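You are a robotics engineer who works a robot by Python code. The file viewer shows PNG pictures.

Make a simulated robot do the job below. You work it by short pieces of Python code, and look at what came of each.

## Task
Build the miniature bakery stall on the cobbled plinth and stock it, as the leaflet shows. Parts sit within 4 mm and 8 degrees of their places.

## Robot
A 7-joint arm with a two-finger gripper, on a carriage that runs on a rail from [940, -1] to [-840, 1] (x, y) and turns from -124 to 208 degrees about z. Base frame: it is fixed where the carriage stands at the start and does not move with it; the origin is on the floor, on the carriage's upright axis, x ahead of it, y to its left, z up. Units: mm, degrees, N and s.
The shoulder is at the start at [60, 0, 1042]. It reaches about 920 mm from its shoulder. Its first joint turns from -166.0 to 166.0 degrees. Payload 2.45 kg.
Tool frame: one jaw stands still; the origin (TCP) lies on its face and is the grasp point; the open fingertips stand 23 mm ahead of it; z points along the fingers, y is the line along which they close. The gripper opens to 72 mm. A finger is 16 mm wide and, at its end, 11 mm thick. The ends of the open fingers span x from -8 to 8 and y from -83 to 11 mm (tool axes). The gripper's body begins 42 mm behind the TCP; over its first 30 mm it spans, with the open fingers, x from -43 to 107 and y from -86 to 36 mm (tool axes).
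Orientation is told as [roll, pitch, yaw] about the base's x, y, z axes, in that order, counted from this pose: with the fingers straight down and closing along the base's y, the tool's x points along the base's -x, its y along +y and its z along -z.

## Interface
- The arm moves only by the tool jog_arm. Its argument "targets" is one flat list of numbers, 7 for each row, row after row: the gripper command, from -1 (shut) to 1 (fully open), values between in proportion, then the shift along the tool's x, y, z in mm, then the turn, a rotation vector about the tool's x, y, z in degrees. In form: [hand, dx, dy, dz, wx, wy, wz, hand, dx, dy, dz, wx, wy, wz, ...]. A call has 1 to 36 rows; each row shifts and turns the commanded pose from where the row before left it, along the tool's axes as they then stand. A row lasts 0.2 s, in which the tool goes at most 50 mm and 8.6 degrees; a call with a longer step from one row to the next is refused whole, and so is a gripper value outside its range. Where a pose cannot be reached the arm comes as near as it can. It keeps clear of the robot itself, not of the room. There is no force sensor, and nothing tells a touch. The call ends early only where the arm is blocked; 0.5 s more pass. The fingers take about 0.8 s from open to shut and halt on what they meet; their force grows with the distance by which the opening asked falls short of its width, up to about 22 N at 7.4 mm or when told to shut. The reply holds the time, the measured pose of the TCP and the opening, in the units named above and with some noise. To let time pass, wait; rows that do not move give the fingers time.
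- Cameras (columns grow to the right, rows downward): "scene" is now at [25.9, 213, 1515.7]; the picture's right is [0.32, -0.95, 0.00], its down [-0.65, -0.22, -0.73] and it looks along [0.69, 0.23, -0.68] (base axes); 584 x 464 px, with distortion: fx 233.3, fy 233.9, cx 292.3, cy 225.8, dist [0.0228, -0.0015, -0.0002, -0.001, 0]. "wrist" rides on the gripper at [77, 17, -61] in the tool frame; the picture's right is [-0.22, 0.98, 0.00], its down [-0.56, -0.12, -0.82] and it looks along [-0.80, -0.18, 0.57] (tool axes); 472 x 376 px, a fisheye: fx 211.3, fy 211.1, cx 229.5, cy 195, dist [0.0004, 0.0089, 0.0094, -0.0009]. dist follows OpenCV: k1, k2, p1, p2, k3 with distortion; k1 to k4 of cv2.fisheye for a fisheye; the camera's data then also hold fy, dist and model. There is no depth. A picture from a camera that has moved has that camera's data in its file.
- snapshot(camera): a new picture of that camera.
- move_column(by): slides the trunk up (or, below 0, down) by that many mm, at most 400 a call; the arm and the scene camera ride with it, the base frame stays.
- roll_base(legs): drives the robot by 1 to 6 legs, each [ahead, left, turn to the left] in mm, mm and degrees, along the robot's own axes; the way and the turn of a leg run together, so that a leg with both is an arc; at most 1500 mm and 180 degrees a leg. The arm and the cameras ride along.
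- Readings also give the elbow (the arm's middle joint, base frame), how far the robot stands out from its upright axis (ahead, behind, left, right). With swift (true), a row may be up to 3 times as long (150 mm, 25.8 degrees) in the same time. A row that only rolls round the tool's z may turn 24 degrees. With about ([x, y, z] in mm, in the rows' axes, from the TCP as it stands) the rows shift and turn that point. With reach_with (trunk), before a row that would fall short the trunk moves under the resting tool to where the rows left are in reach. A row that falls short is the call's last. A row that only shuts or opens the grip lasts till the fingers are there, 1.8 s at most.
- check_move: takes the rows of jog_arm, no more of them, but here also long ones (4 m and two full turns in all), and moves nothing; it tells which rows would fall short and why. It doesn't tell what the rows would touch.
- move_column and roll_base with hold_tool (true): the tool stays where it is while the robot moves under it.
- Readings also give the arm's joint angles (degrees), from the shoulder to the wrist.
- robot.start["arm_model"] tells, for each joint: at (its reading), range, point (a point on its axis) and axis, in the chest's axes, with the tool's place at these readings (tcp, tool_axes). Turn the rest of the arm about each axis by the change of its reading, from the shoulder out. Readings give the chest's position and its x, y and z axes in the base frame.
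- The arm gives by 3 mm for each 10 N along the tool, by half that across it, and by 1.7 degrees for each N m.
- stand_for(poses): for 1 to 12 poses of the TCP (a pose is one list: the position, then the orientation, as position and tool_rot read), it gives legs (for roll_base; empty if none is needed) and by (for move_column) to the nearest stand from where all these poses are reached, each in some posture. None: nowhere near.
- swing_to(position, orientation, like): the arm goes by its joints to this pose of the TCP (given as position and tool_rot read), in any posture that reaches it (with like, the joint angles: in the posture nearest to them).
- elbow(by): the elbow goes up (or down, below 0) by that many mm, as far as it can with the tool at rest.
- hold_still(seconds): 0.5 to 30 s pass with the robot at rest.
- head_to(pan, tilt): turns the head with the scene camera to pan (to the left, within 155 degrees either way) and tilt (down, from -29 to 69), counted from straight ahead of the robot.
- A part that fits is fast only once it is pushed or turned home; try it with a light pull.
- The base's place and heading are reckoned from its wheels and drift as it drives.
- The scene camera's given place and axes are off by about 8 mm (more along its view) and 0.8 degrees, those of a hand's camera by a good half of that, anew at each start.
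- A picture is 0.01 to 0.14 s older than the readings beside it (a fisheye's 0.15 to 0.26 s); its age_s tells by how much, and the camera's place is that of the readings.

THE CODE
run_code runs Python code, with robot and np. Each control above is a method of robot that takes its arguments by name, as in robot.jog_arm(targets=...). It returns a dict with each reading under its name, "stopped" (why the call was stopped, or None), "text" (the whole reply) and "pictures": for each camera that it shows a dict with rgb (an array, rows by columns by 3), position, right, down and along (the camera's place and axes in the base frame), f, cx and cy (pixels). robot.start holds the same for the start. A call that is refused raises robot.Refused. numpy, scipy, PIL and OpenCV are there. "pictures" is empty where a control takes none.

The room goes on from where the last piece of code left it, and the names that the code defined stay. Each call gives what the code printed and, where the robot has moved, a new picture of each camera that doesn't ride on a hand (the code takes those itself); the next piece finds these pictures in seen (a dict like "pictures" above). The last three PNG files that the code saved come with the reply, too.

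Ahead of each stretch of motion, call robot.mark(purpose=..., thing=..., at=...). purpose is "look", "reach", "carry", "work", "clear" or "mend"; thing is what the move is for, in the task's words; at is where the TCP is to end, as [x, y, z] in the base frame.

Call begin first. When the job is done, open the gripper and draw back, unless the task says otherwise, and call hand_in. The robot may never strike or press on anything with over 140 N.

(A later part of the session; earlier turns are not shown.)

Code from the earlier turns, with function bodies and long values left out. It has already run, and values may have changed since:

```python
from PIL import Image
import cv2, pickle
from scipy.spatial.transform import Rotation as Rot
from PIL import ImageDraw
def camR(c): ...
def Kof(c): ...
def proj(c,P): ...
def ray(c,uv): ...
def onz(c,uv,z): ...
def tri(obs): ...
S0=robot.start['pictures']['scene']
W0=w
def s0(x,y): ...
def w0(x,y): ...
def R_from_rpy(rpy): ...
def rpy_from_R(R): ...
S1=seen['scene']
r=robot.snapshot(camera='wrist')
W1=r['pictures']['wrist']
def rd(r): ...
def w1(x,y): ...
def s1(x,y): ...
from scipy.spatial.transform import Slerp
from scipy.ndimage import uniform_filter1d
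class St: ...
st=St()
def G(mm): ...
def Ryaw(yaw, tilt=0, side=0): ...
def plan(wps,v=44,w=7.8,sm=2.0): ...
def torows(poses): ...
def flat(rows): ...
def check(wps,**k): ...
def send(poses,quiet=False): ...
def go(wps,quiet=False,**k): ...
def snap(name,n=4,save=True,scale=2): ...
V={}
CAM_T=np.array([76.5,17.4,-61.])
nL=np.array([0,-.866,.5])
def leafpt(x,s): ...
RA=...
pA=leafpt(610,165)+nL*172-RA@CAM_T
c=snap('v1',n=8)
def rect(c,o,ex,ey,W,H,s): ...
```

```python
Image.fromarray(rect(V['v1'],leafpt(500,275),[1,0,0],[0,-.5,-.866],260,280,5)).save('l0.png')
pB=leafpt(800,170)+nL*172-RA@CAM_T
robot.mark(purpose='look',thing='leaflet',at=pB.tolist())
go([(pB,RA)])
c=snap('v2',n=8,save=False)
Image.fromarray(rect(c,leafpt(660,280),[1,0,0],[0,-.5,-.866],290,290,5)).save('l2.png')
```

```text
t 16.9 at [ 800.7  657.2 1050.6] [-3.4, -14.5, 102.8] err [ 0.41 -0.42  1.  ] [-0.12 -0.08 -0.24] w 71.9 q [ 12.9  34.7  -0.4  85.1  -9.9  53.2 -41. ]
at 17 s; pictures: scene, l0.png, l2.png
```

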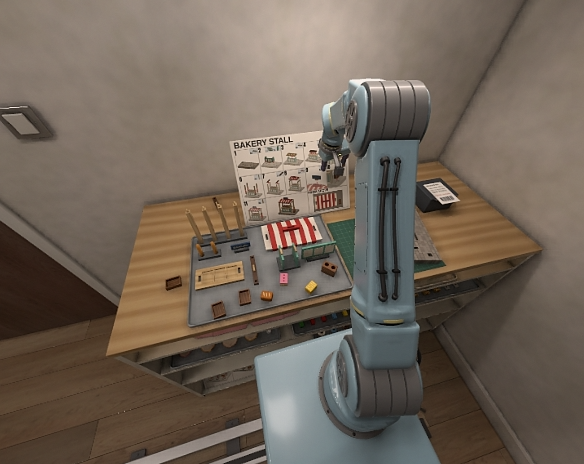

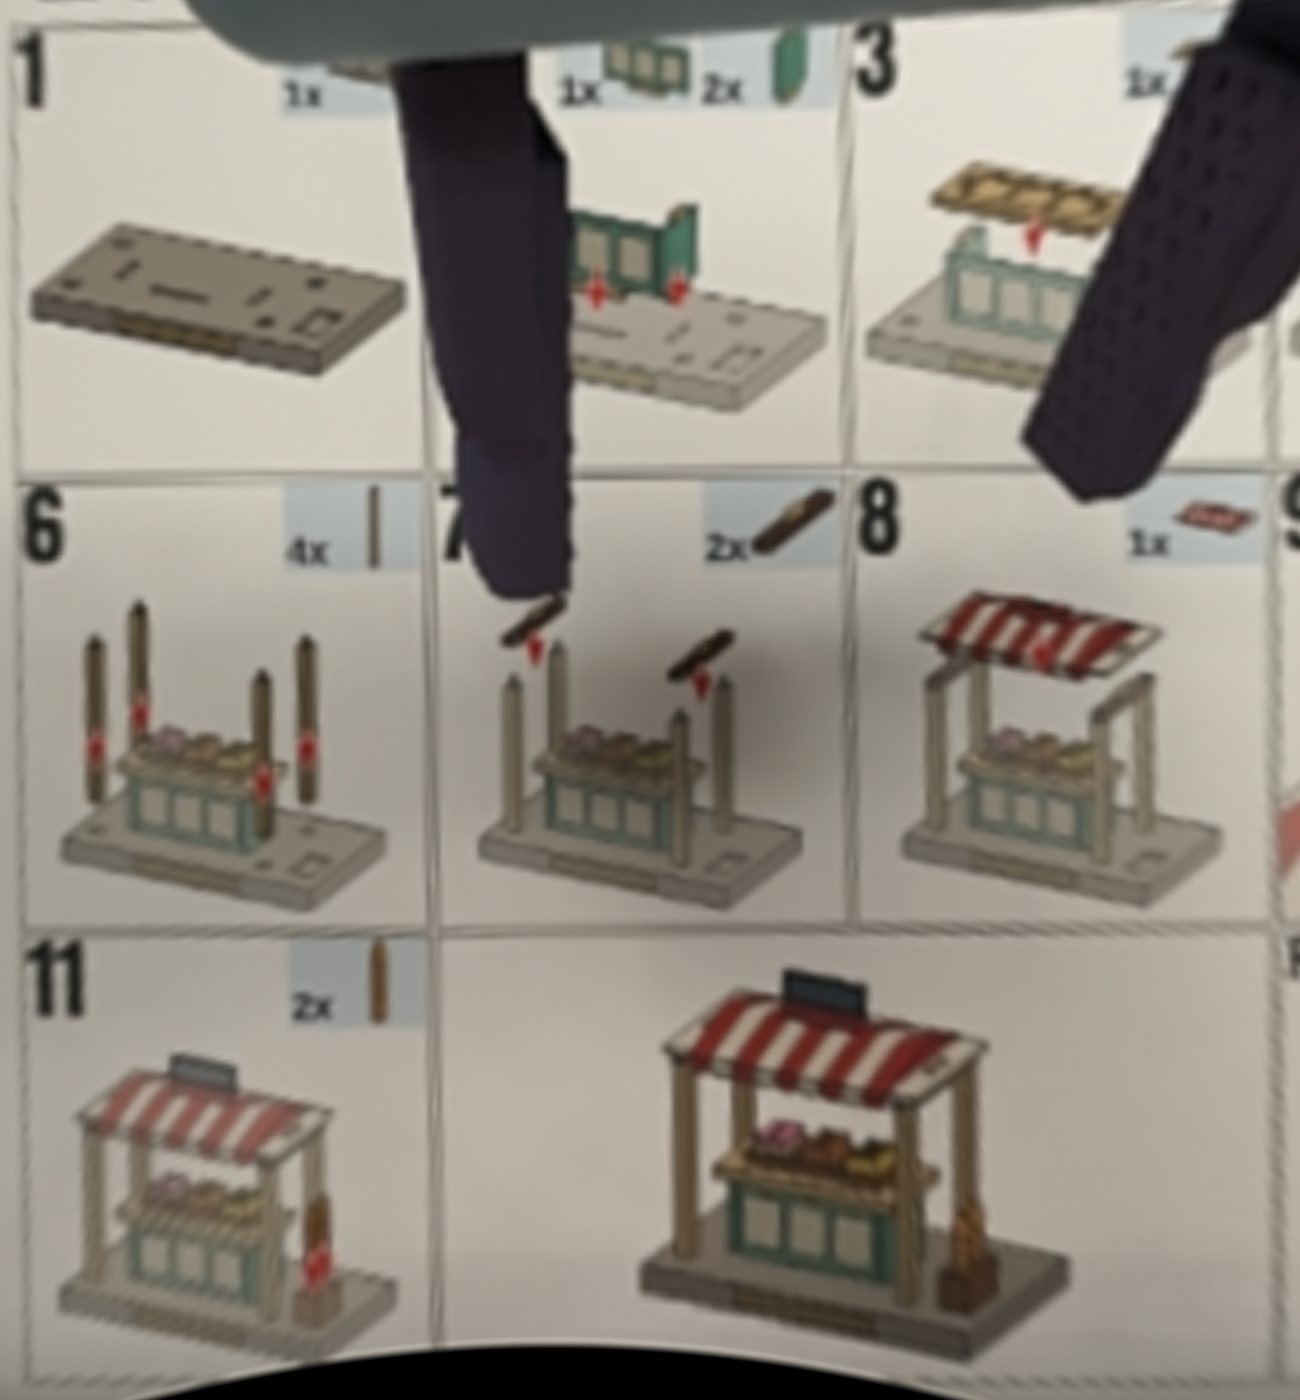

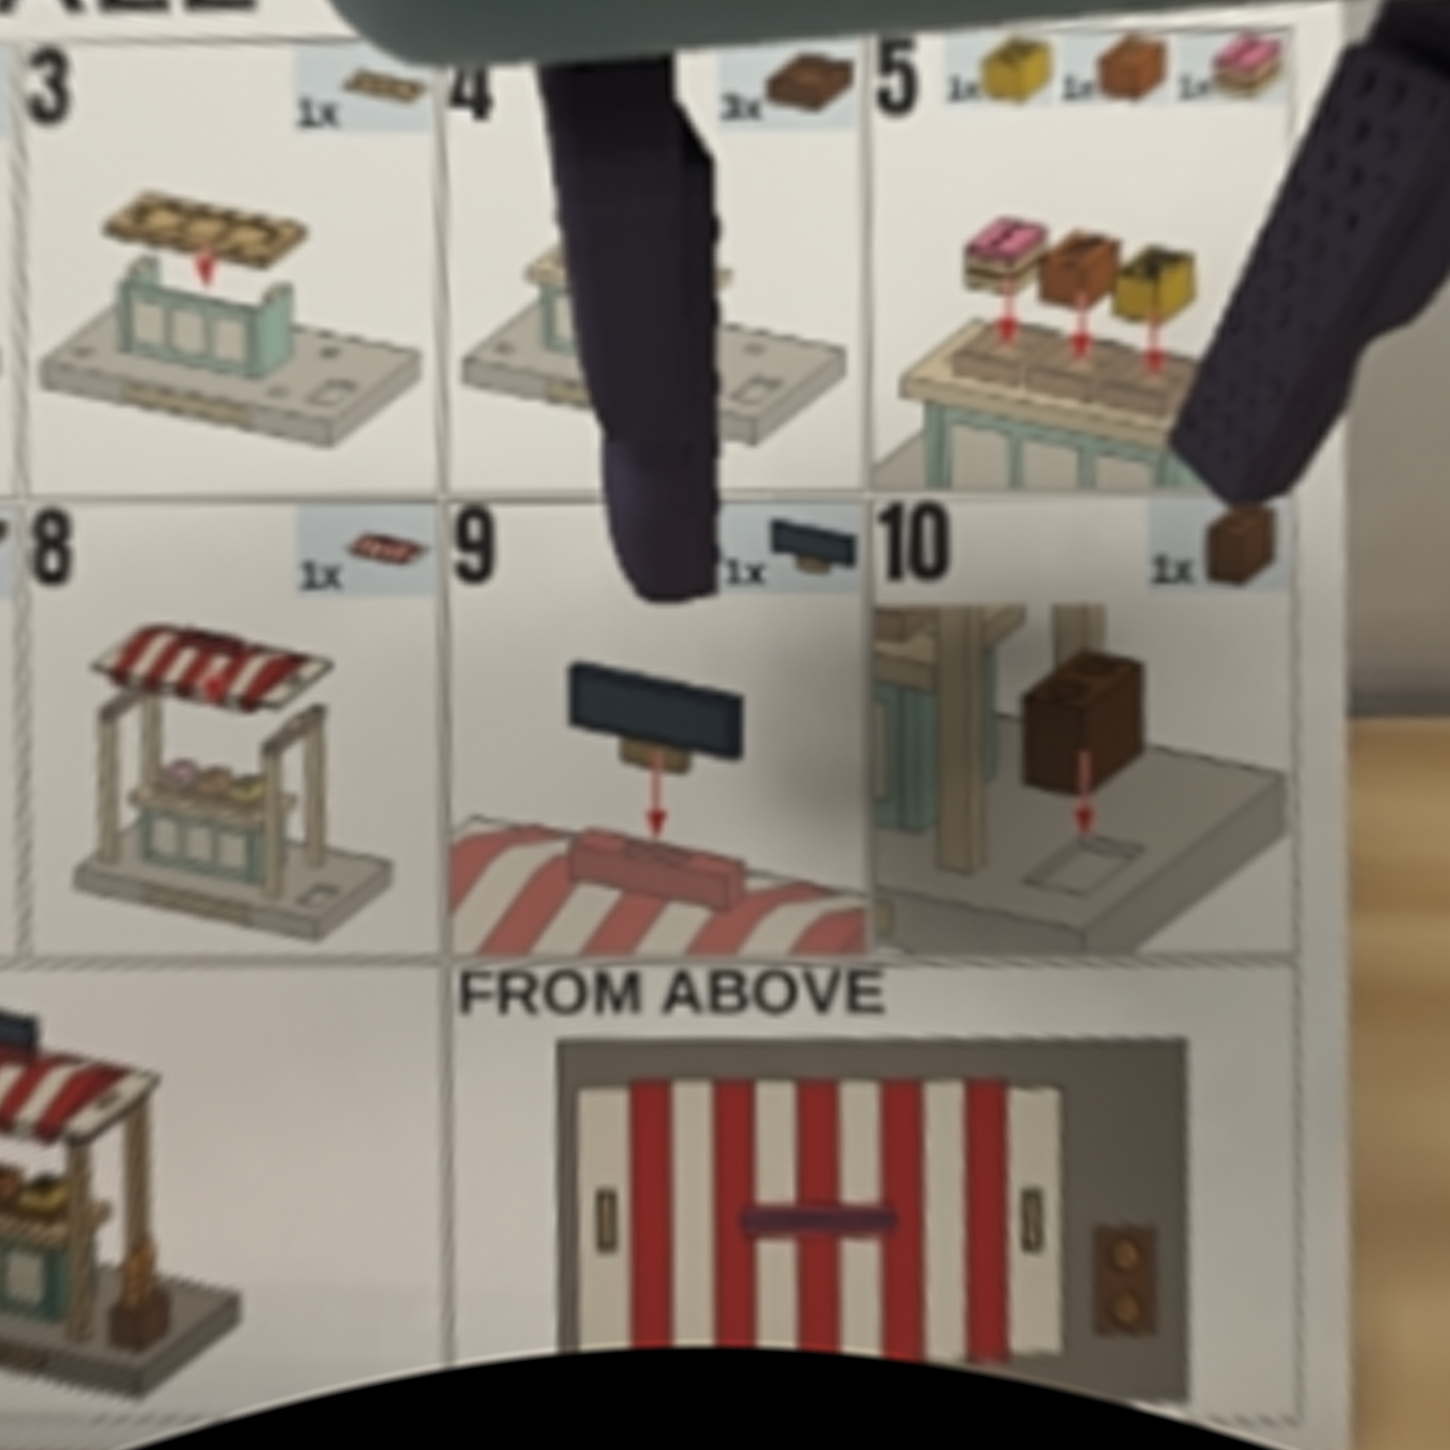

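```python
S3=seen['scene']
print(onz(S0,[s0(657,283),s0(880,355),s0(943,290),s0(725,222)],866))
print(onz(W0,[w0(754,354),w0(629,352),w0(603,404),w0(718,405)],866))
Image.fromarray(S3['rgb']).crop((155,180,385,335)).resize((230*6,155*6),Image.LANCZOS).save('s3.png')
a=[robot.snapshot(camera='wrist')['pictures']['wrist'] for i in range(3)]
for x in a: print(x['age_s'],np.round(x['position'],3),x['along'].tolist())
print(np.std(a[0]['rgb'].astype(float)-a[1]['rgb']), np.std(a[2]['rgb'].astype(float)-V['v2']['rgb']))
```

```text
[[1029.12  608.58  866.  ]
 [ 973.66  357.06  866.  ]
 [1110.14  320.17  866.  ]
 [1175.83  580.78  866.  ]]
[[1000.81  578.58  866.  ]
 [ 953.7   338.52  866.  ]
 [1094.31  305.23  866.  ]
 [1158.13  553.33  866.  ]]
0.229 [ 800.5  564.9 1088.1] [0.0053, 0.9391, -0.3436]
0.229 [ 800.5  564.9 1088.1] [0.0053, 0.9391, -0.3436]
0.229 [ 800.5  564.9 1088.1] [0.0053, 0.9391, -0.3436]
2.257130062281631 3.8122810223707786
at 17 s; pictures: s3.png
```

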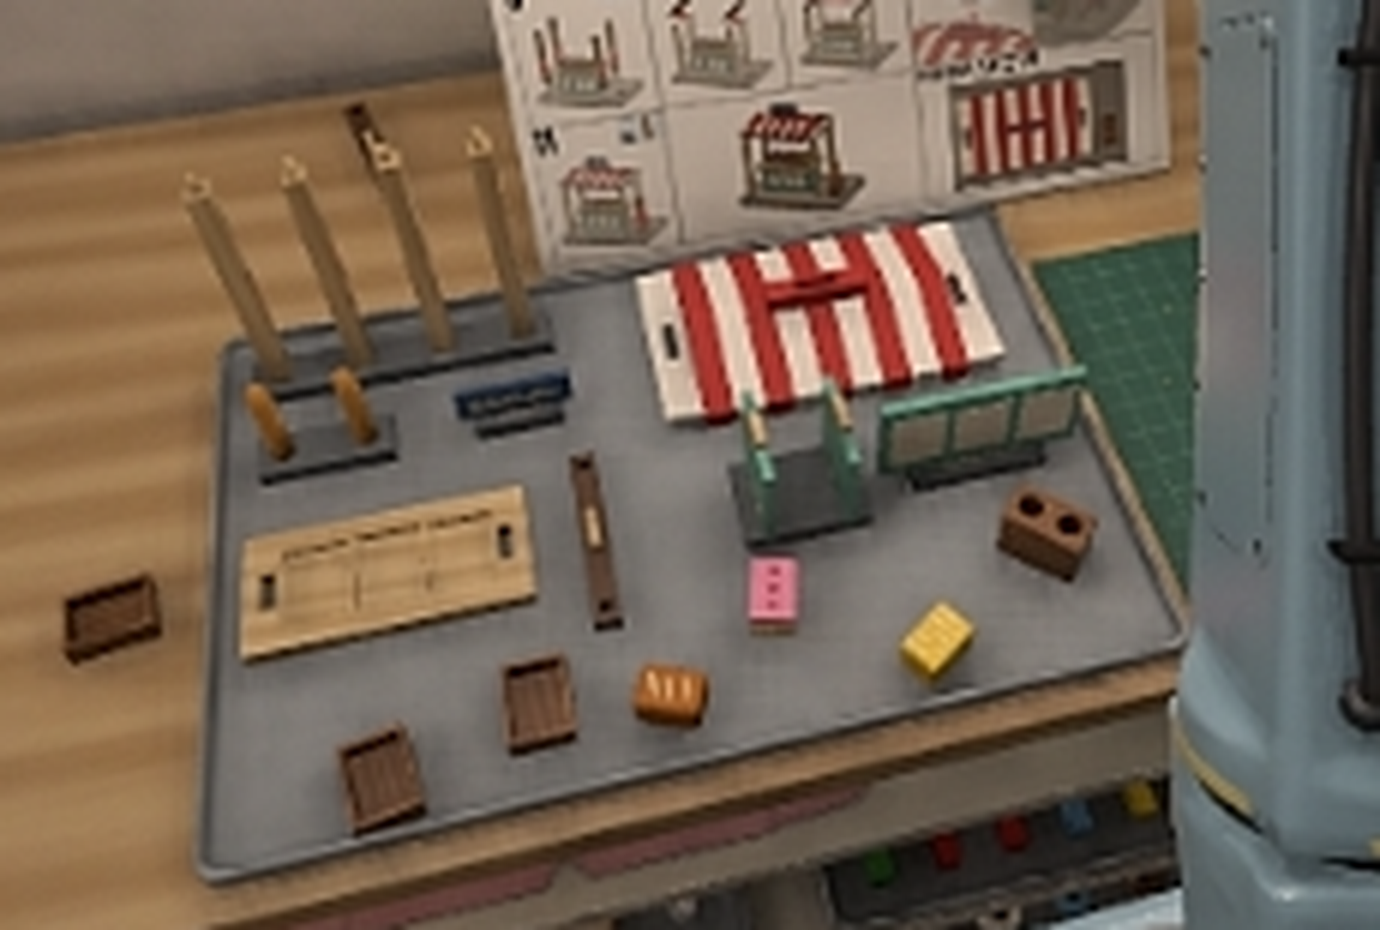

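```python
old=V['v2']; c=snap('v2b',n=6,save=False)
g1=old['rgb'].mean(2).astype(np.float32); g2=c['rgb'].mean(2).astype(np.float32)
print(g1.mean(),g2.mean())
for (x,y) in [(200,60),(300,100),(130,90),(330,200),(243,165)]:
    a=g1[y-24:y+24,x-24:x+24]; b=g2[y-24:y+24,x-24:x+24]
    M=np.eye(2,3,dtype=np.float32); cc,M=cv2.findTransformECC(a,b,M,cv2.MOTION_TRANSLATION)
    print((x,y),M[:,2],cc)
print(old['position'],c['position'],old['along'].tolist(),c['along'].tolist())
```

```text
116.97702 117.49754
(200, 60) [ 0. -0.] 0.9999900588529956
(300, 100) [-0. -0.] 0.99998359673934
(130, 90) [ 0. -0.] 0.9999864382598211
(330, 200) [0. 0.] 0.999988650109456
(243, 165) [-0. -0.] 0.9999979649142466
[ 800.5  564.9 1088.1] [ 800.5  564.9 1088.1] [0.0053, 0.9390999999999999, -0.34359999999999996] [0.0053, 0.9390999999999999, -0.34359999999999996]
at 17 s; pictures: none, as the robot has not moved
```

```python
del V['v2b']
def campose(cam,R): return np.array(cam,float)-R@CAM_T
Ra=Ryaw(92,-22); pa=campose([1060,425,1050],Ra)
robot.mark(purpose='look',thing='slots of the cobbled plinth',at=pa.tolist())
go([(pa,Ra)])
c=snap('v3',n=6)
```

```text
t 19.2 at [1074.7  470.7  964.4] [0.2, 21.8, 92.0] err [-1.01 -2.96 -0.38] [ 0.19  0.19 -0.07] w 71.9 q [ 33.3  48.8 -12.5  75.9 -30.5  85.5 -66.1]
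at 19 s; pictures: scene, v3.png
```

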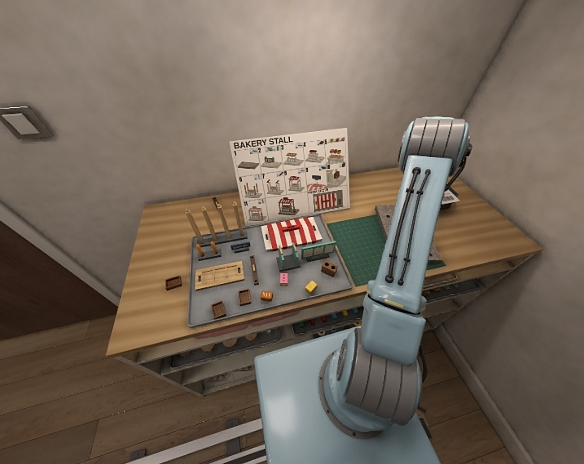

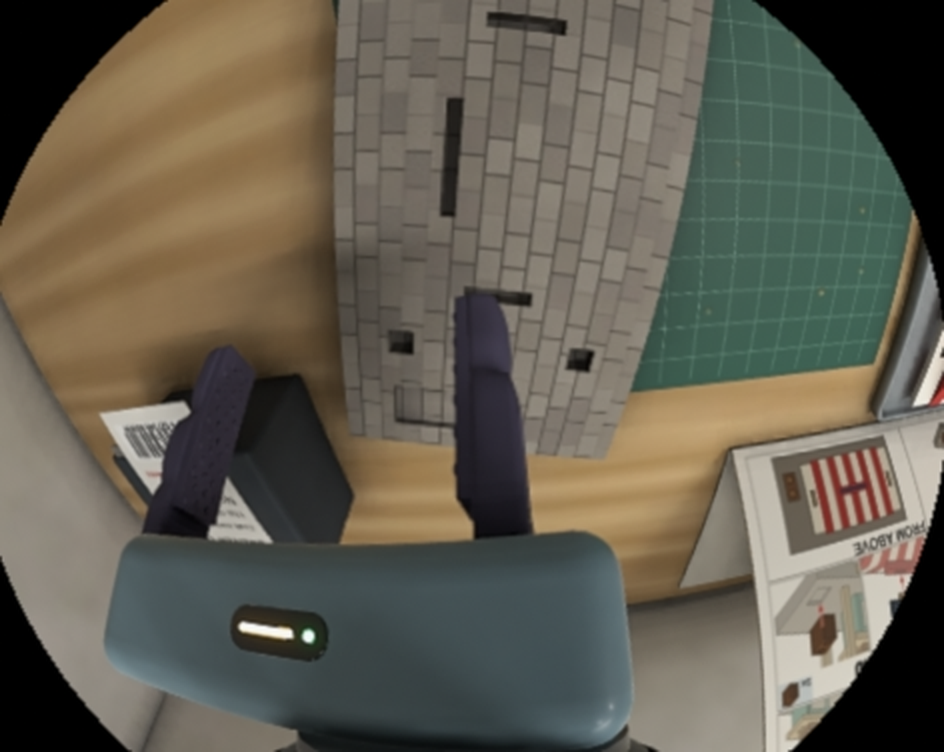

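```python
Rb=Ryaw(40,-22); pb=campose([1045,440,1040],Rb)
robot.mark(purpose='look',thing='slots of the cobbled plinth',at=pb.tolist())
go([(pb,Rb)])
c=snap('v4',n=6)
Rc=Ryaw(0,-8); pc=campose([1005,465,1040],Rc)
robot.mark(purpose='look',thing='slots of the cobbled plinth',at=pc.tolist())
go([(pc,Rc)])
c=snap('v5',n=6)
```

```text
t 21.4 at [1093.6  455.6  956.4] [0.0, 21.9, 39.7] err [ 0.59 -1.98  1.62] [ 0.06 -0.08 -0.3 ] w 71.9 q [ 37.8  53.1 -19.2  69.9 -15.   97.9 -36.3]
t 23.3 at [1073.   445.3  969.6] [0.1, 7.9, -0.4] err [ 0.73 -2.3   0.65] [ 0.1  -0.1  -0.41] w 71.9 q [ 28.5  44.3 -31.9  89.   10.1  72.8   0.4]
at 23 s; pictures: scene, v4.png, v5.png
```

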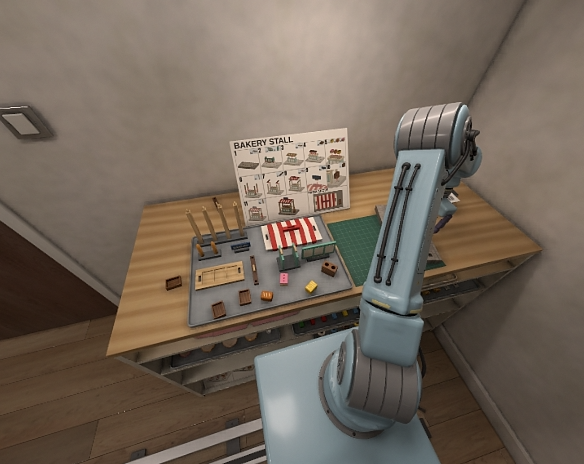

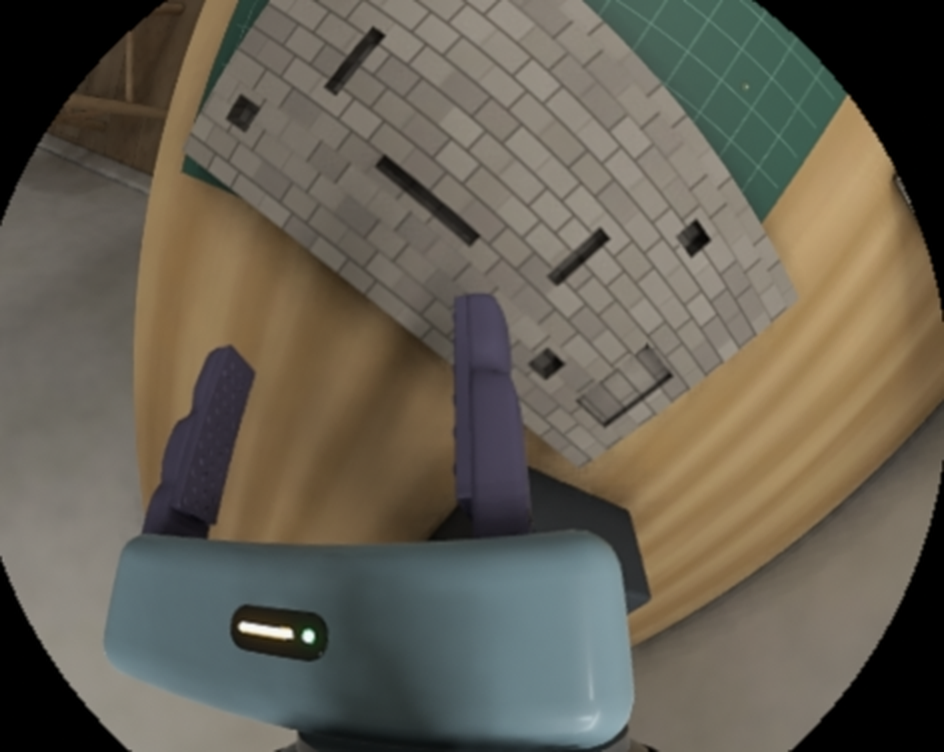

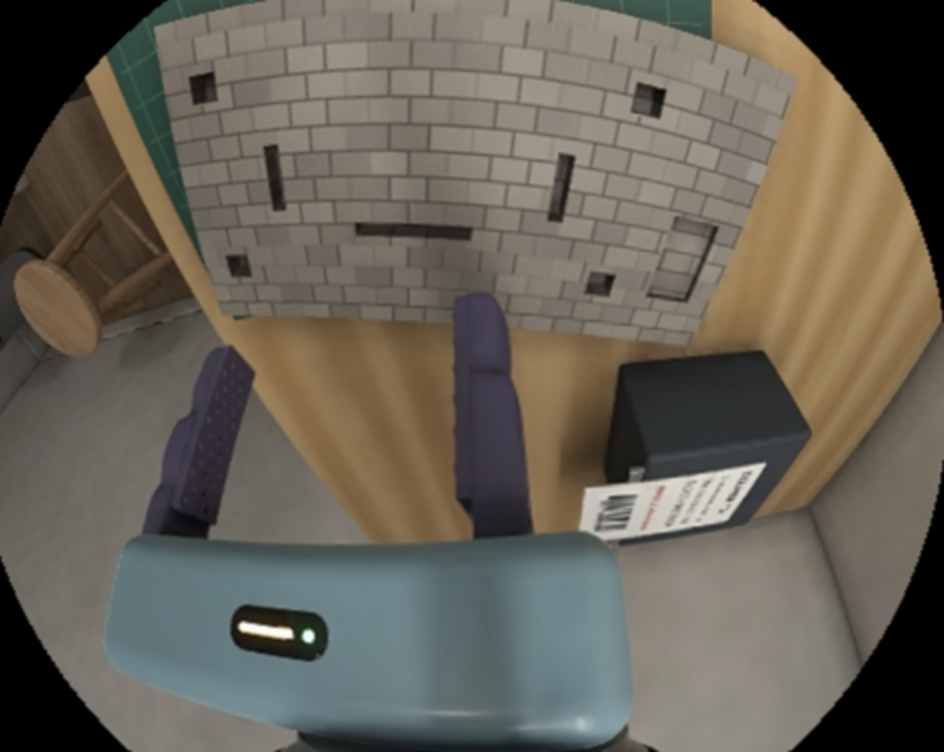

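```python
from scipy.optimize import least_squares
import scipy.sparse as sp
HE=np.zeros(6)  # correction of the wrist camera in its own axes: rotvec (deg), shift (mm)
def cal(c,he=None,d=None):
    he=HE if he is None else he
    Rc=camR(c).T; u,s_,vt=np.linalg.svd(Rc); Rc=u@vt
    p=np.array(c['position'],float)+Rc@he[3:]; Rc=Rc@Rot.from_rotvec(he[:3],degrees=True).as_matrix()
    if d is not None: Rc=Rot.from_rotvec(d[:3],degrees=True).as_matrix()@Rc; p=p+d[3:]
    o=dict(c); o['position']=p; o['right'],o['down'],o['along']=Rc[:,0],Rc[:,1],Rc[:,2]; return o
def C(n): return cal(V[n],None,DV.get(n))
DV={}
def h2(x,y): return ((x+.5)/2-.5,(y+.5)/2-.5)
pts=[{'v3':(455,99),'v4':(381,162),'v5':(356,229)},{'v3':(447,215),'v4':(476,240),'v5':(472,234)},{'v3':(487,19),'v4':(331,89),'v5':(278,210)},{'v3':(566,27),'v4':(379,33),'v5':(271,145)},
{'v3':(401,342),'v4':(547,363),'v5':(600,284)},{'v3':(580,360),'v4':(694,238),'v5':(649,101)},{'v4':(243,113),'v5':(239,265)},{'v3':(350,434),'v4':(581,466),'v5':(690,345)},{'v3':(607,458),'v4':(797,298),'v5':(795,76)},{'v4':(186,146),'v5':(222,314)}]
for p in pts: print(tri([(C(n),h2(*uv)) for n,uv in p.items()]))
def res(x):
    he=x[:6]; z=x[6]; out=[]
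    cs={n:cal(V[n],he) for n in ('v3','v4','v5')}
    for p in pts:
        Q=np.array([onz(cs[n],h2(*uv),z)[0] for n,uv in p.items()]); out+=list(((Q-Q.mean(0))[:,:2]/0.5).ravel())
    return np.r_[out,he[:3]/0.5,he[3:]/4]
s=least_squares(res,np.r_[np.zeros(6),868]); print(s.x,np.std(s.fun)); HE=s.x[:6].copy(); ZP=s.x[6]
for p in pts: print(tri([(C(n),h2(*uv)) for n,uv in p.items()]))
# gripper mask
def gmask(open_mm=72):
    m=Image.new('L',(944,752),255); d=ImageDraw.Draw(m)
    d.polygon([(448,288),(500,286),(516,330),(536,470),(540,528),(625,525),(645,752),(90,752),(98,620),(118,528),(448,534)],fill=0)
    d.polygon([(205,340),(240,338),(262,372),(222,530),(215,545),(135,545),(160,430)],fill=0)
    m=np.array(m.resize((472,376)))>250
    yy,xx=np.mgrid[:376,:472]; m&=np.hypot(xx-229.5,yy-195)<228
    m[:3]=0;m[:,:3]=0;m[:,-3:]=0
    return m
GM=gmask()
```

```text
(array([1070.76,  402.15,  877.91]), [[1.3, -1.0], [-1.5, -1.0], [2.7, 0.7]])
(array([1081.93,  448.87,  881.25]), [[1.2, 0.5], [-2.1, 0.0], [0.9, -0.1]])
(array([1052.6 ,  370.09,  874.55]), [[2.3, -2.0], [-1.3, -0.2], [3.2, 0.6]])
(array([1023.79,  376.15,  869.36]), [[0.7, -0.8], [-0.7, -0.9], [2.1, 0.4]])
(array([1111.22,  499.45,  887.71]), [[1.1, 0.8], [-1.9, 0.5], [0.2, -0.5]])
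(array([1033.82,  522.61,  881.68]), [[0.4, 1.8], [-1.2, 1.0], [-1.8, -1.5]])
(array([1073.67,  332.22,  870.27]), [[-1.6, -2.1], [2.3, 0.3]])
(array([1148.97,  545.19,  892.55]), [[1.4, 1.4], [-2.1, 1.4], [-0.6, -1.4]])
(array([1021.23,  580.51,  888.26]), [[-0.5, 2.1], [0.0, 0.5], [-3.2, -1.9]])
(array([1093.94,  312.85,  879.43]), [[-2.0, -2.6], [2.8, 0.3]])
[ -0.67   0.82  -0.89   0.4  -10.47  22.15 886.32] 2.9620198941032903
(array([1071.35,  410.62,  883.03]), [[1.0, -0.8], [-1.2, -1.2], [2.4, 0.7]])
(array([1079.99,  449.55,  885.05]), [[0.7, 0.5], [-1.3, 0.2], [0.3, -0.3]])
(array([1056.88,  383.92,  880.39]), [[1.9, -1.9], [-1.2, -0.8], [3.3, 0.7]])
(array([1032.96,  388.17,  875.28]), [[0.2, -0.8], [-0.4, -1.7], [2.2, 0.6]])
(array([1103.76,  492.51,  890.05]), [[0.6, 0.6], [-0.9, 1.0], [-0.5, -0.8]])
(array([1038.46,  510.66,  884.53]), [[-0.3, 1.2], [0.1, 1.2], [-2.5, -1.6]])
(array([1074.42,  354.6 ,  879.19]), [[-1.8, -2.7], [2.7, 0.4]])
(array([1134.9 ,  531.89,  893.93]), [[1.0, 1.1], [-1.3, 2.0], [-1.2, -1.8]])
(array([1026.81,  558.73,  890.55]), [[-1.1, 1.3], [1.3, 0.9], [-3.4, -1.9]])
(array([1090.03,  341.35,  889.3 ]), [[-2.3, -3.3], [3.3, 0.5]])
at 23 s; pictures: none, as the robot has not moved
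```

```python
r=robot.hold_still(seconds=0.5); print(r['position'],r['tool_rot'])
old=V['v5']; c=snap('v5b',n=6,save=False)
def shifts(old,c,pl=[(200,60),(300,100),(130,90),(330,200),(243,165)]):
    g1=old['rgb'].mean(2).astype(np.float32); g2=c['rgb'].mean(2).astype(np.float32)
    for (x,y) in pl:
        a=g1[y-24:y+24,x-24:x+24]; b=g2[y-24:y+24,x-24:x+24]
        M=np.eye(2,3,dtype=np.float32); cc,M=cv2.findTransformECC(a,b,M,cv2.MOTION_TRANSLATION)
        print((x,y),M[:,2],cc)
shifts(old,c)
print(old['position'],c['position'],old['along'].tolist(),c['along'].tolist())
```

```text
[1073.2, 445.3, 969.4] [0.0, 8.0, -0.1]
(200, 60) [-1.91 -0.22] 0.8712529057640881
(300, 100) [-0.18 -4.49] 0.9047809040256247
(130, 90) [-0.01  2.59] 0.9772602228796223
(330, 200) [ 4.6  -6.23] 0.9553973793283334
(243, 165) [ 0.47 -0.33] 0.8708481925401437
[1005.3  464.9 1041.6] [1005.5  464.8 1041.4] [0.7127, -0.1812, -0.6776999999999999] [0.7128, -0.1798, -0.678]
at 24 s; pictures: scene
```

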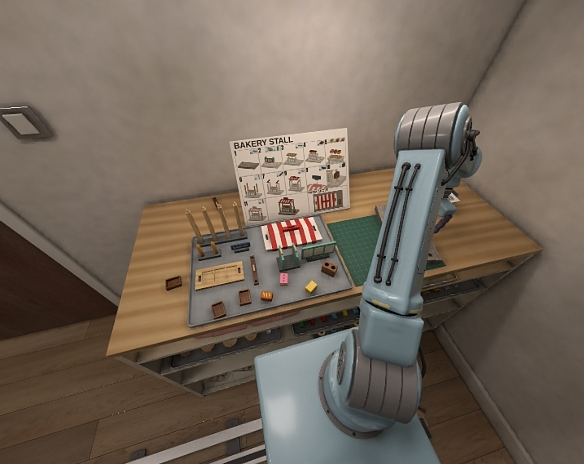

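```python
for n in ('v1','v2','v3','v4','v5'): V[n]['stale']=True
MOUNT=[]
def snap(name,n=5,save=True,scale=2,wait=True):
    if wait:
        r=robot.hold_still(seconds=0.5); st.m=rd(r); st.last=r
    cs=[robot.snapshot(camera='wrist')['pictures']['wrist'] for i in range(n)]
    c=dict(cs[-1]); c['rgb']=np.mean([x['rgb'].astype(np.float32) for x in cs],axis=0)
    c['name']=name; c['cmd']=(st.p.copy(),st.R.copy()); c['m']=st.m; V[name]=c
    MOUNT.append((st.m['R'].T@(c['position']-st.m['p']),st.m['R'].T@camR(c).T))
    if save: Image.fromarray(np.clip(c['rgb'],0,255).astype(np.uint8)).resize((472*scale,376*scale),Image.LANCZOS).save(name+'.png')
    return c
V['v5b']['m']=rd(r)
for n in V:
    m=V[n]['m']
    if m is not None:
        MOUNT.append((m['R'].T@(V[n]['position']-m['p']),m['R'].T@camR(V[n]).T)); print(n,MOUNT[-1][0],Rot.from_matrix(MOUNT[-1][1]).as_euler('ZYX',degrees=True))
MP=np.mean([m[0] for m in MOUNT],0); MR=Rot.from_matrix(np.array([m[1] for m in MOUNT])).mean().as_matrix(); print(MP,MR.T.tolist())
def toolcam(c=None,he=None):
    o=dict(c if c is not None else V['v5b']); o['position']=MP; o['right'],o['down'],o['along']=MR[:,0],MR[:,1],MR[:,2]; return cal(o,he)
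def view(c,box,s,lines=(),pts=(),name='o.png',gamma=1.0,gain=1.0,grid=10):
    x0,y0,x1,y1=[int(v) for v in box]
    a=np.clip(255*(np.clip(c['rgb']*gain,0,255)/255.)**gamma,0,255).astype(np.float32)
    M=np.array([[s,0,s*(0.5-x0)-0.5],[0,s,s*(0.5-y0)-0.5]],float)
    im=Image.fromarray(np.clip(cv2.warpAffine(a,M,((x1-x0)*s,(y1-y0)*s),flags=cv2.INTER_CUBIC),0,255).astype(np.uint8)); d=ImageDraw.Draw(im)
    T=lambda uv:[((u-x0+.5)*s-.5,(v-y0+.5)*s-.5) for u,v in uv]
    for L in lines:
        col=(0,255,255)
        if isinstance(L,tuple): L,col=L
        L=np.array(L,float)
        for i in range(len(L)-1): d.line(T(proj(c,np.linspace(L[i],L[i+1],10))),fill=col,width=1)
    for P in pts:
        (u,v),=T(proj(c,P)); d.line([(u-5,v),(u+5,v)],fill=(255,0,255)); d.line([(u,v-5),(u,v+5)],fill=(255,0,255))
    if grid:
        for u in range(-(-x0//grid)*grid,x1,grid):
            X=T([(u,0)])[0][0]; d.line([(X,0),(X,6)],fill=(255,255,0)); d.text((X+2,6),str(u),fill=(255,255,0))
        for v in range(-(-y0//grid)*grid,y1,grid):
            Y=T([(0,v)])[0][1]; d.line([(0,Y),(6,Y)],fill=(255,255,0)); d.text((8,Y-5),str(v),fill=(255,255,0))
    if name: im.save(name)
    return im
HE=np.zeros(6)
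def face(y): return [[8,y,-30],[8,y,23],[-8,y,23],[-8,y,-30]]
view(toolcam(),(60,135,280,275),6,lines=[face(0),face(-72),(face(11),(255,128,0)),(face(-83),(255,128,0))],gamma=0.6)
```

```text
v1 [ 76.56  16.16 -61.99] [102.54   0.03 -54.96]
v2 [ 77.71  17.12 -59.95] [102.55  -0.15 -55.02]
v3 [ 75.95  16.99 -61.  ] [102.64  -0.11 -55.1 ]
v4 [ 76.14  18.29 -61.11] [102.67  -0.08 -54.86]
v5 [ 77.09  19.24 -61.96] [102.42  -0.08 -55.05]
v5b [ 77.1   19.38 -61.87] [102.58   0.01 -55.1 ]
[ 76.76  17.86 -61.31] [[-0.2176078725839214, 0.9760356377233687, 0.0011169975095999263], [-0.5598252810767496, -0.12387583926721218, -0.8192987435076303], [-0.7995264026014637, -0.17891118003014916, 0.5733657830768953]]
at 24 s; pictures: o.png
```

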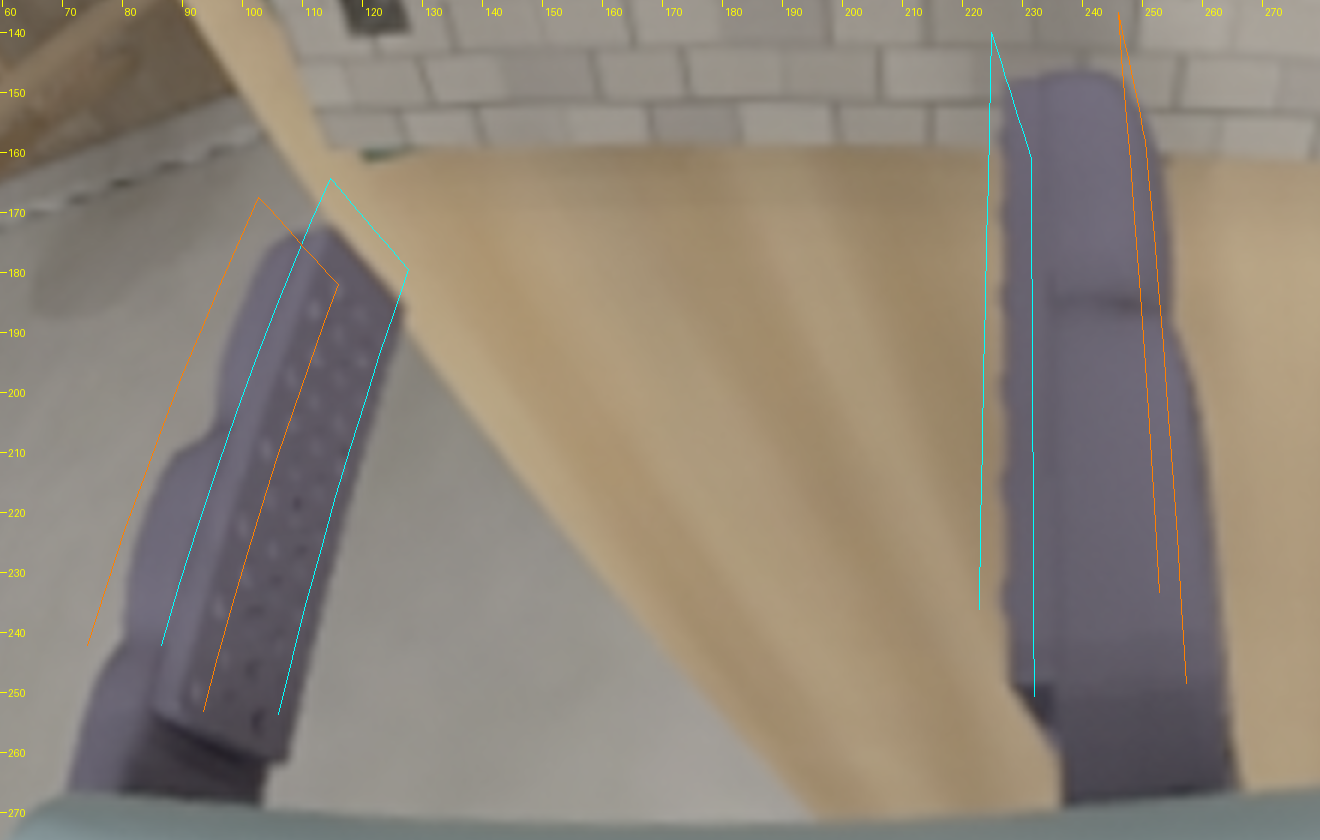

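```python
def s3(x,y): return (155+(x+.5)/6-.5,180+(y+.5)/6-.5)
print(tri([(S3,s3(1085,371)),(V['v0'],h2(128,97))]),tri([(S3,s3(880,412)),(V['v0'],h2(243,33))]))
print(tri([(S3,s3(1085,371)),(S0,s0(742,408))]),tri([(S3,s3(880,412)),(S0,s0(700,497))]))
view(V['v0'],(40,0,380,130),4,name='a.png')
view(W0,(290,0,440,150),7,name='b.png')
```

```text
(array([761.37, 426.16, 936.14]), [[0.6, -0.7], [1.0, -1.4]]) (array([649.11, 429.2 , 927.51]), [[-0.3, 0.3], [-0.7, 0.6]])
(array([761.81, 430.27, 932.99]), [[0.1, -1.1], [0.5, 0.7]]) (array([650.38, 429.74, 931.05]), [[0.0, -0.6], [0.3, 0.4]])
at 24 s; pictures: a.png, b.png
```

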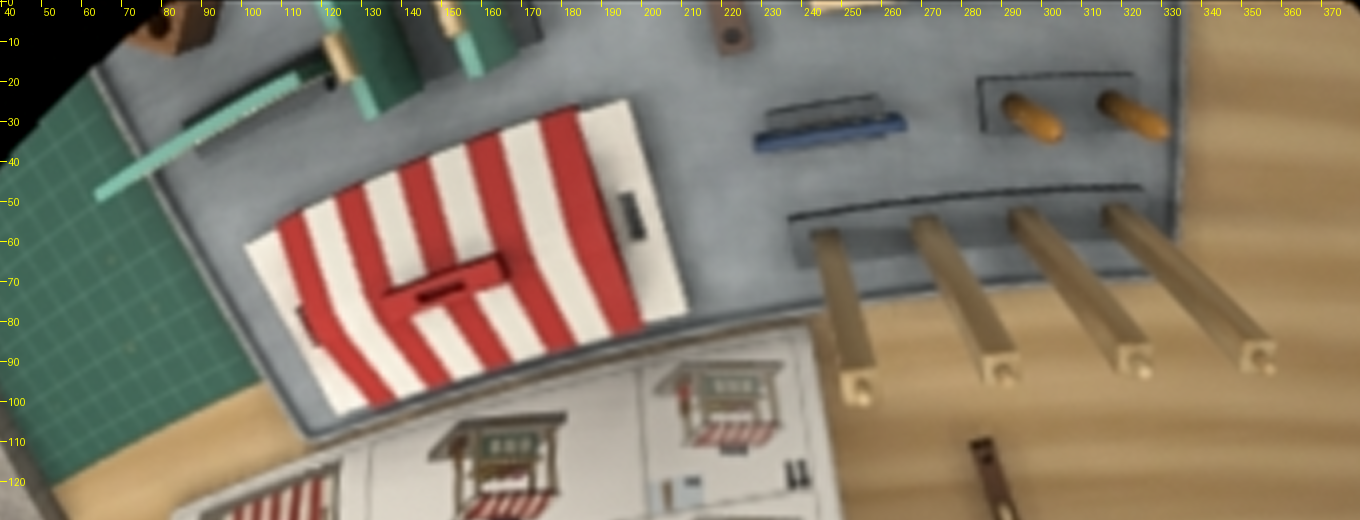

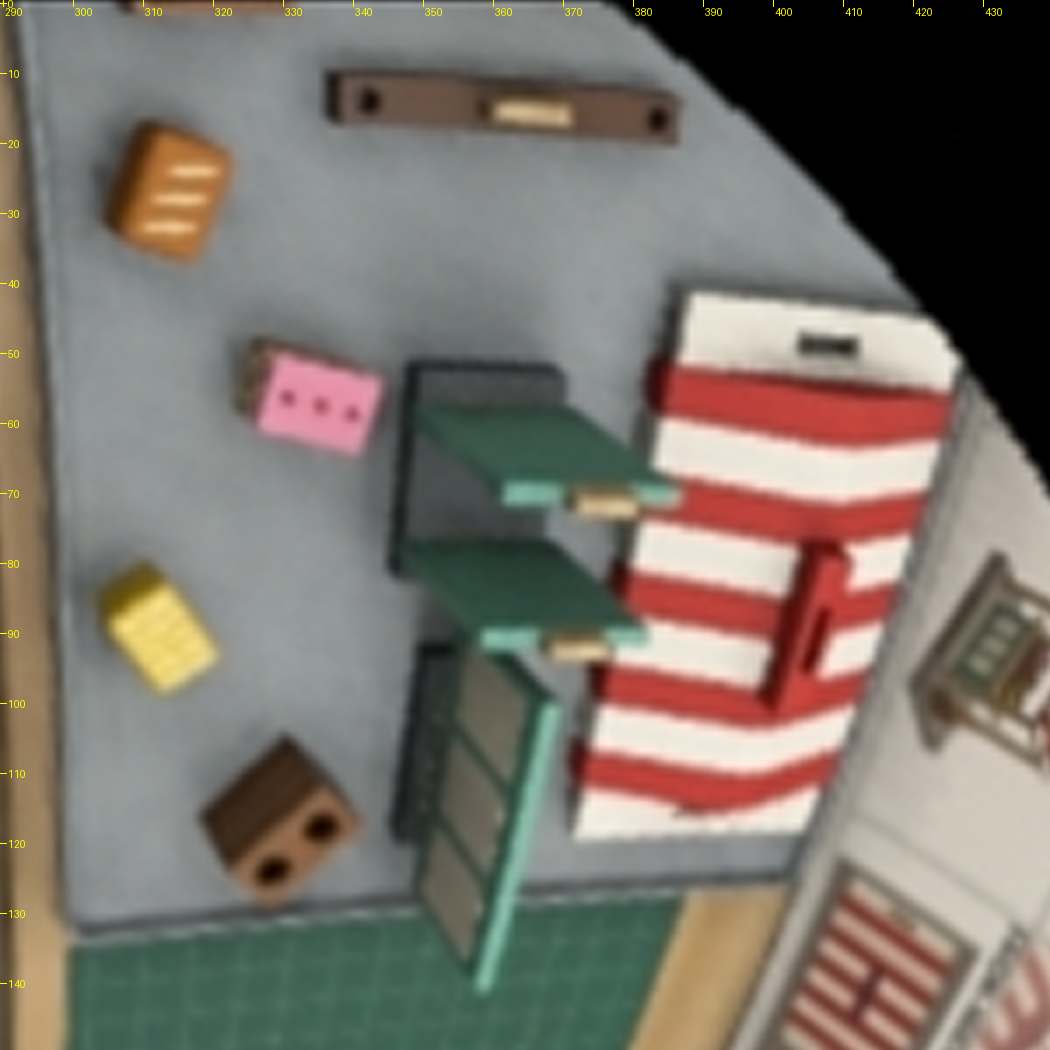

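```python
robot.mark(purpose='reach',thing='counter front panel',at=[706,432,918])
go([([900,442,1000],Ryaw(0,0),40)])
snap('v6')
go([([700,437,1010],Ryaw(0,0),30)])
snap('v7')
```

```text
t 25.3 at [ 900.5  441.1 1000. ] [0.1, -0.3, -0.1] err [ 0.5 -0.9  0. ] [ 0.1 -0.3 -0.1] w 39.9 q [  0.5  28.1 -39.3 115.4  11.   52.1  23. ]
t 27.7 at [ 700.8  434.6 1009.2] [0.1, -0.3, -0.2] err [ 0.8 -2.4 -0.8] [ 0.1 -0.3 -0.2] w 30.1 q [-31.1  19.9 -41.8 126.1   7.7  47.1  54.6]
at 28 s; pictures: scene, v6.png, v7.png
```

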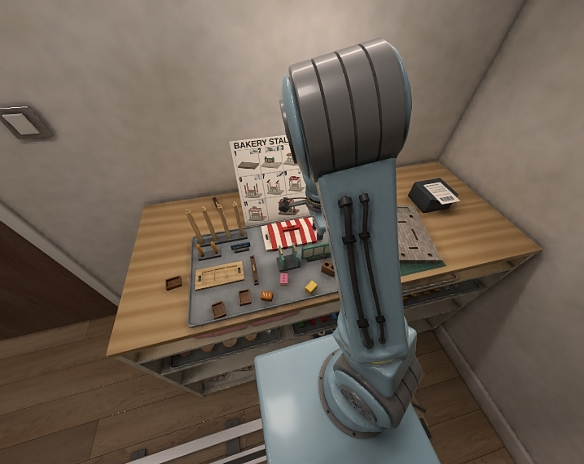

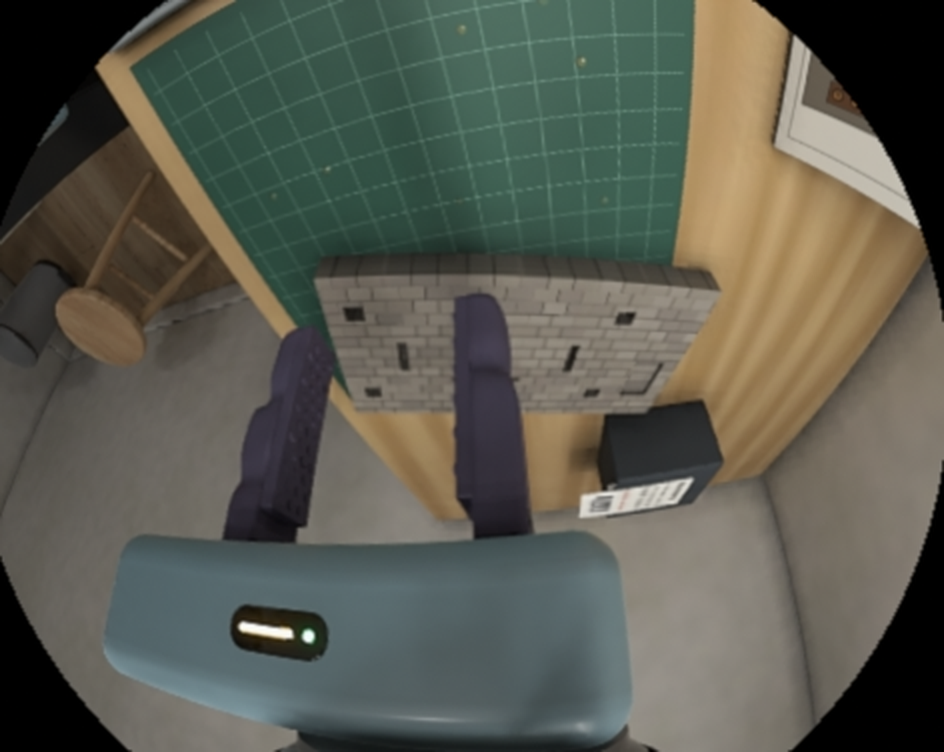

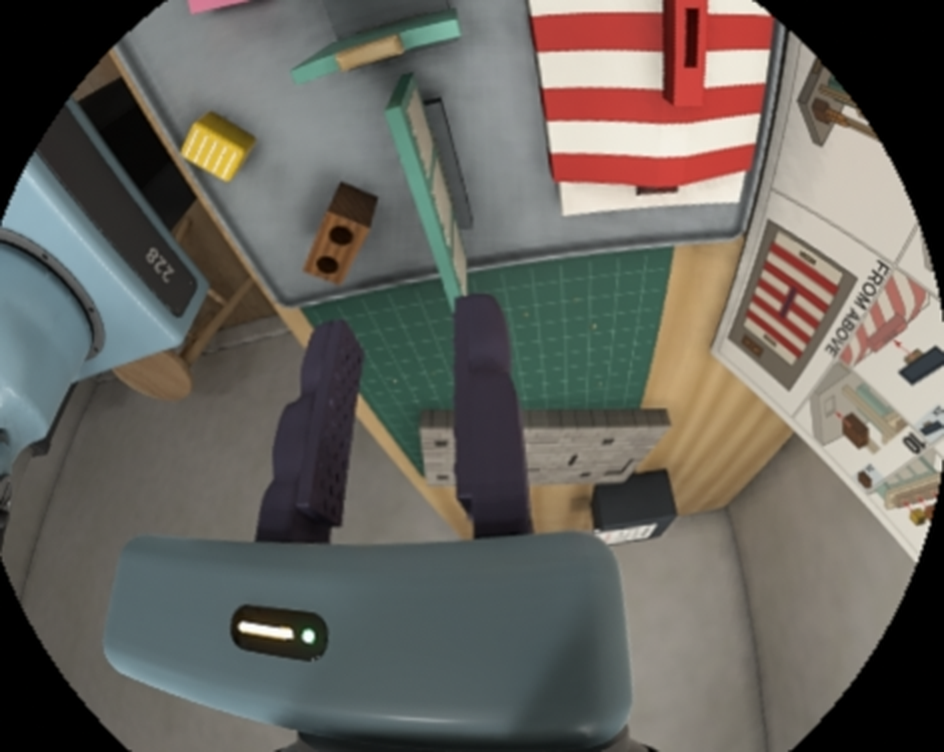

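```python
print([ (np.round(m[0],1).tolist()) for m in MOUNT[-2:]])
MP=np.array([76.6,17.2,-61.]); MR=Rot.from_euler('ZYX',[102.62,0,-55.0],degrees=True).as_matrix(); print(MR.T.tolist())
view(V['v6'],(105,150,200,275),9,name='a.png',gamma=0.5,grid=5)
view(V['v7'],(120,140,275,275),8,name='b.png',gamma=0.5,grid=5)
view(V['v5b'],(65,160,140,275),9,name='c.png',gamma=0.5,grid=5)
```

```text
[[76.2, 17.4, -59.9], [77.4, 20.0, -62.3]]
[[-0.21848388731400303, 0.9758405561279784, 5.551115123125783e-17], [-0.5597191486307089, -0.12531720948568936, -0.8191520442889918], [-0.7993617864523401, -0.17897152293747132, 0.5735764363510462]]
at 28 s; pictures: a.png, b.png, c.png
```

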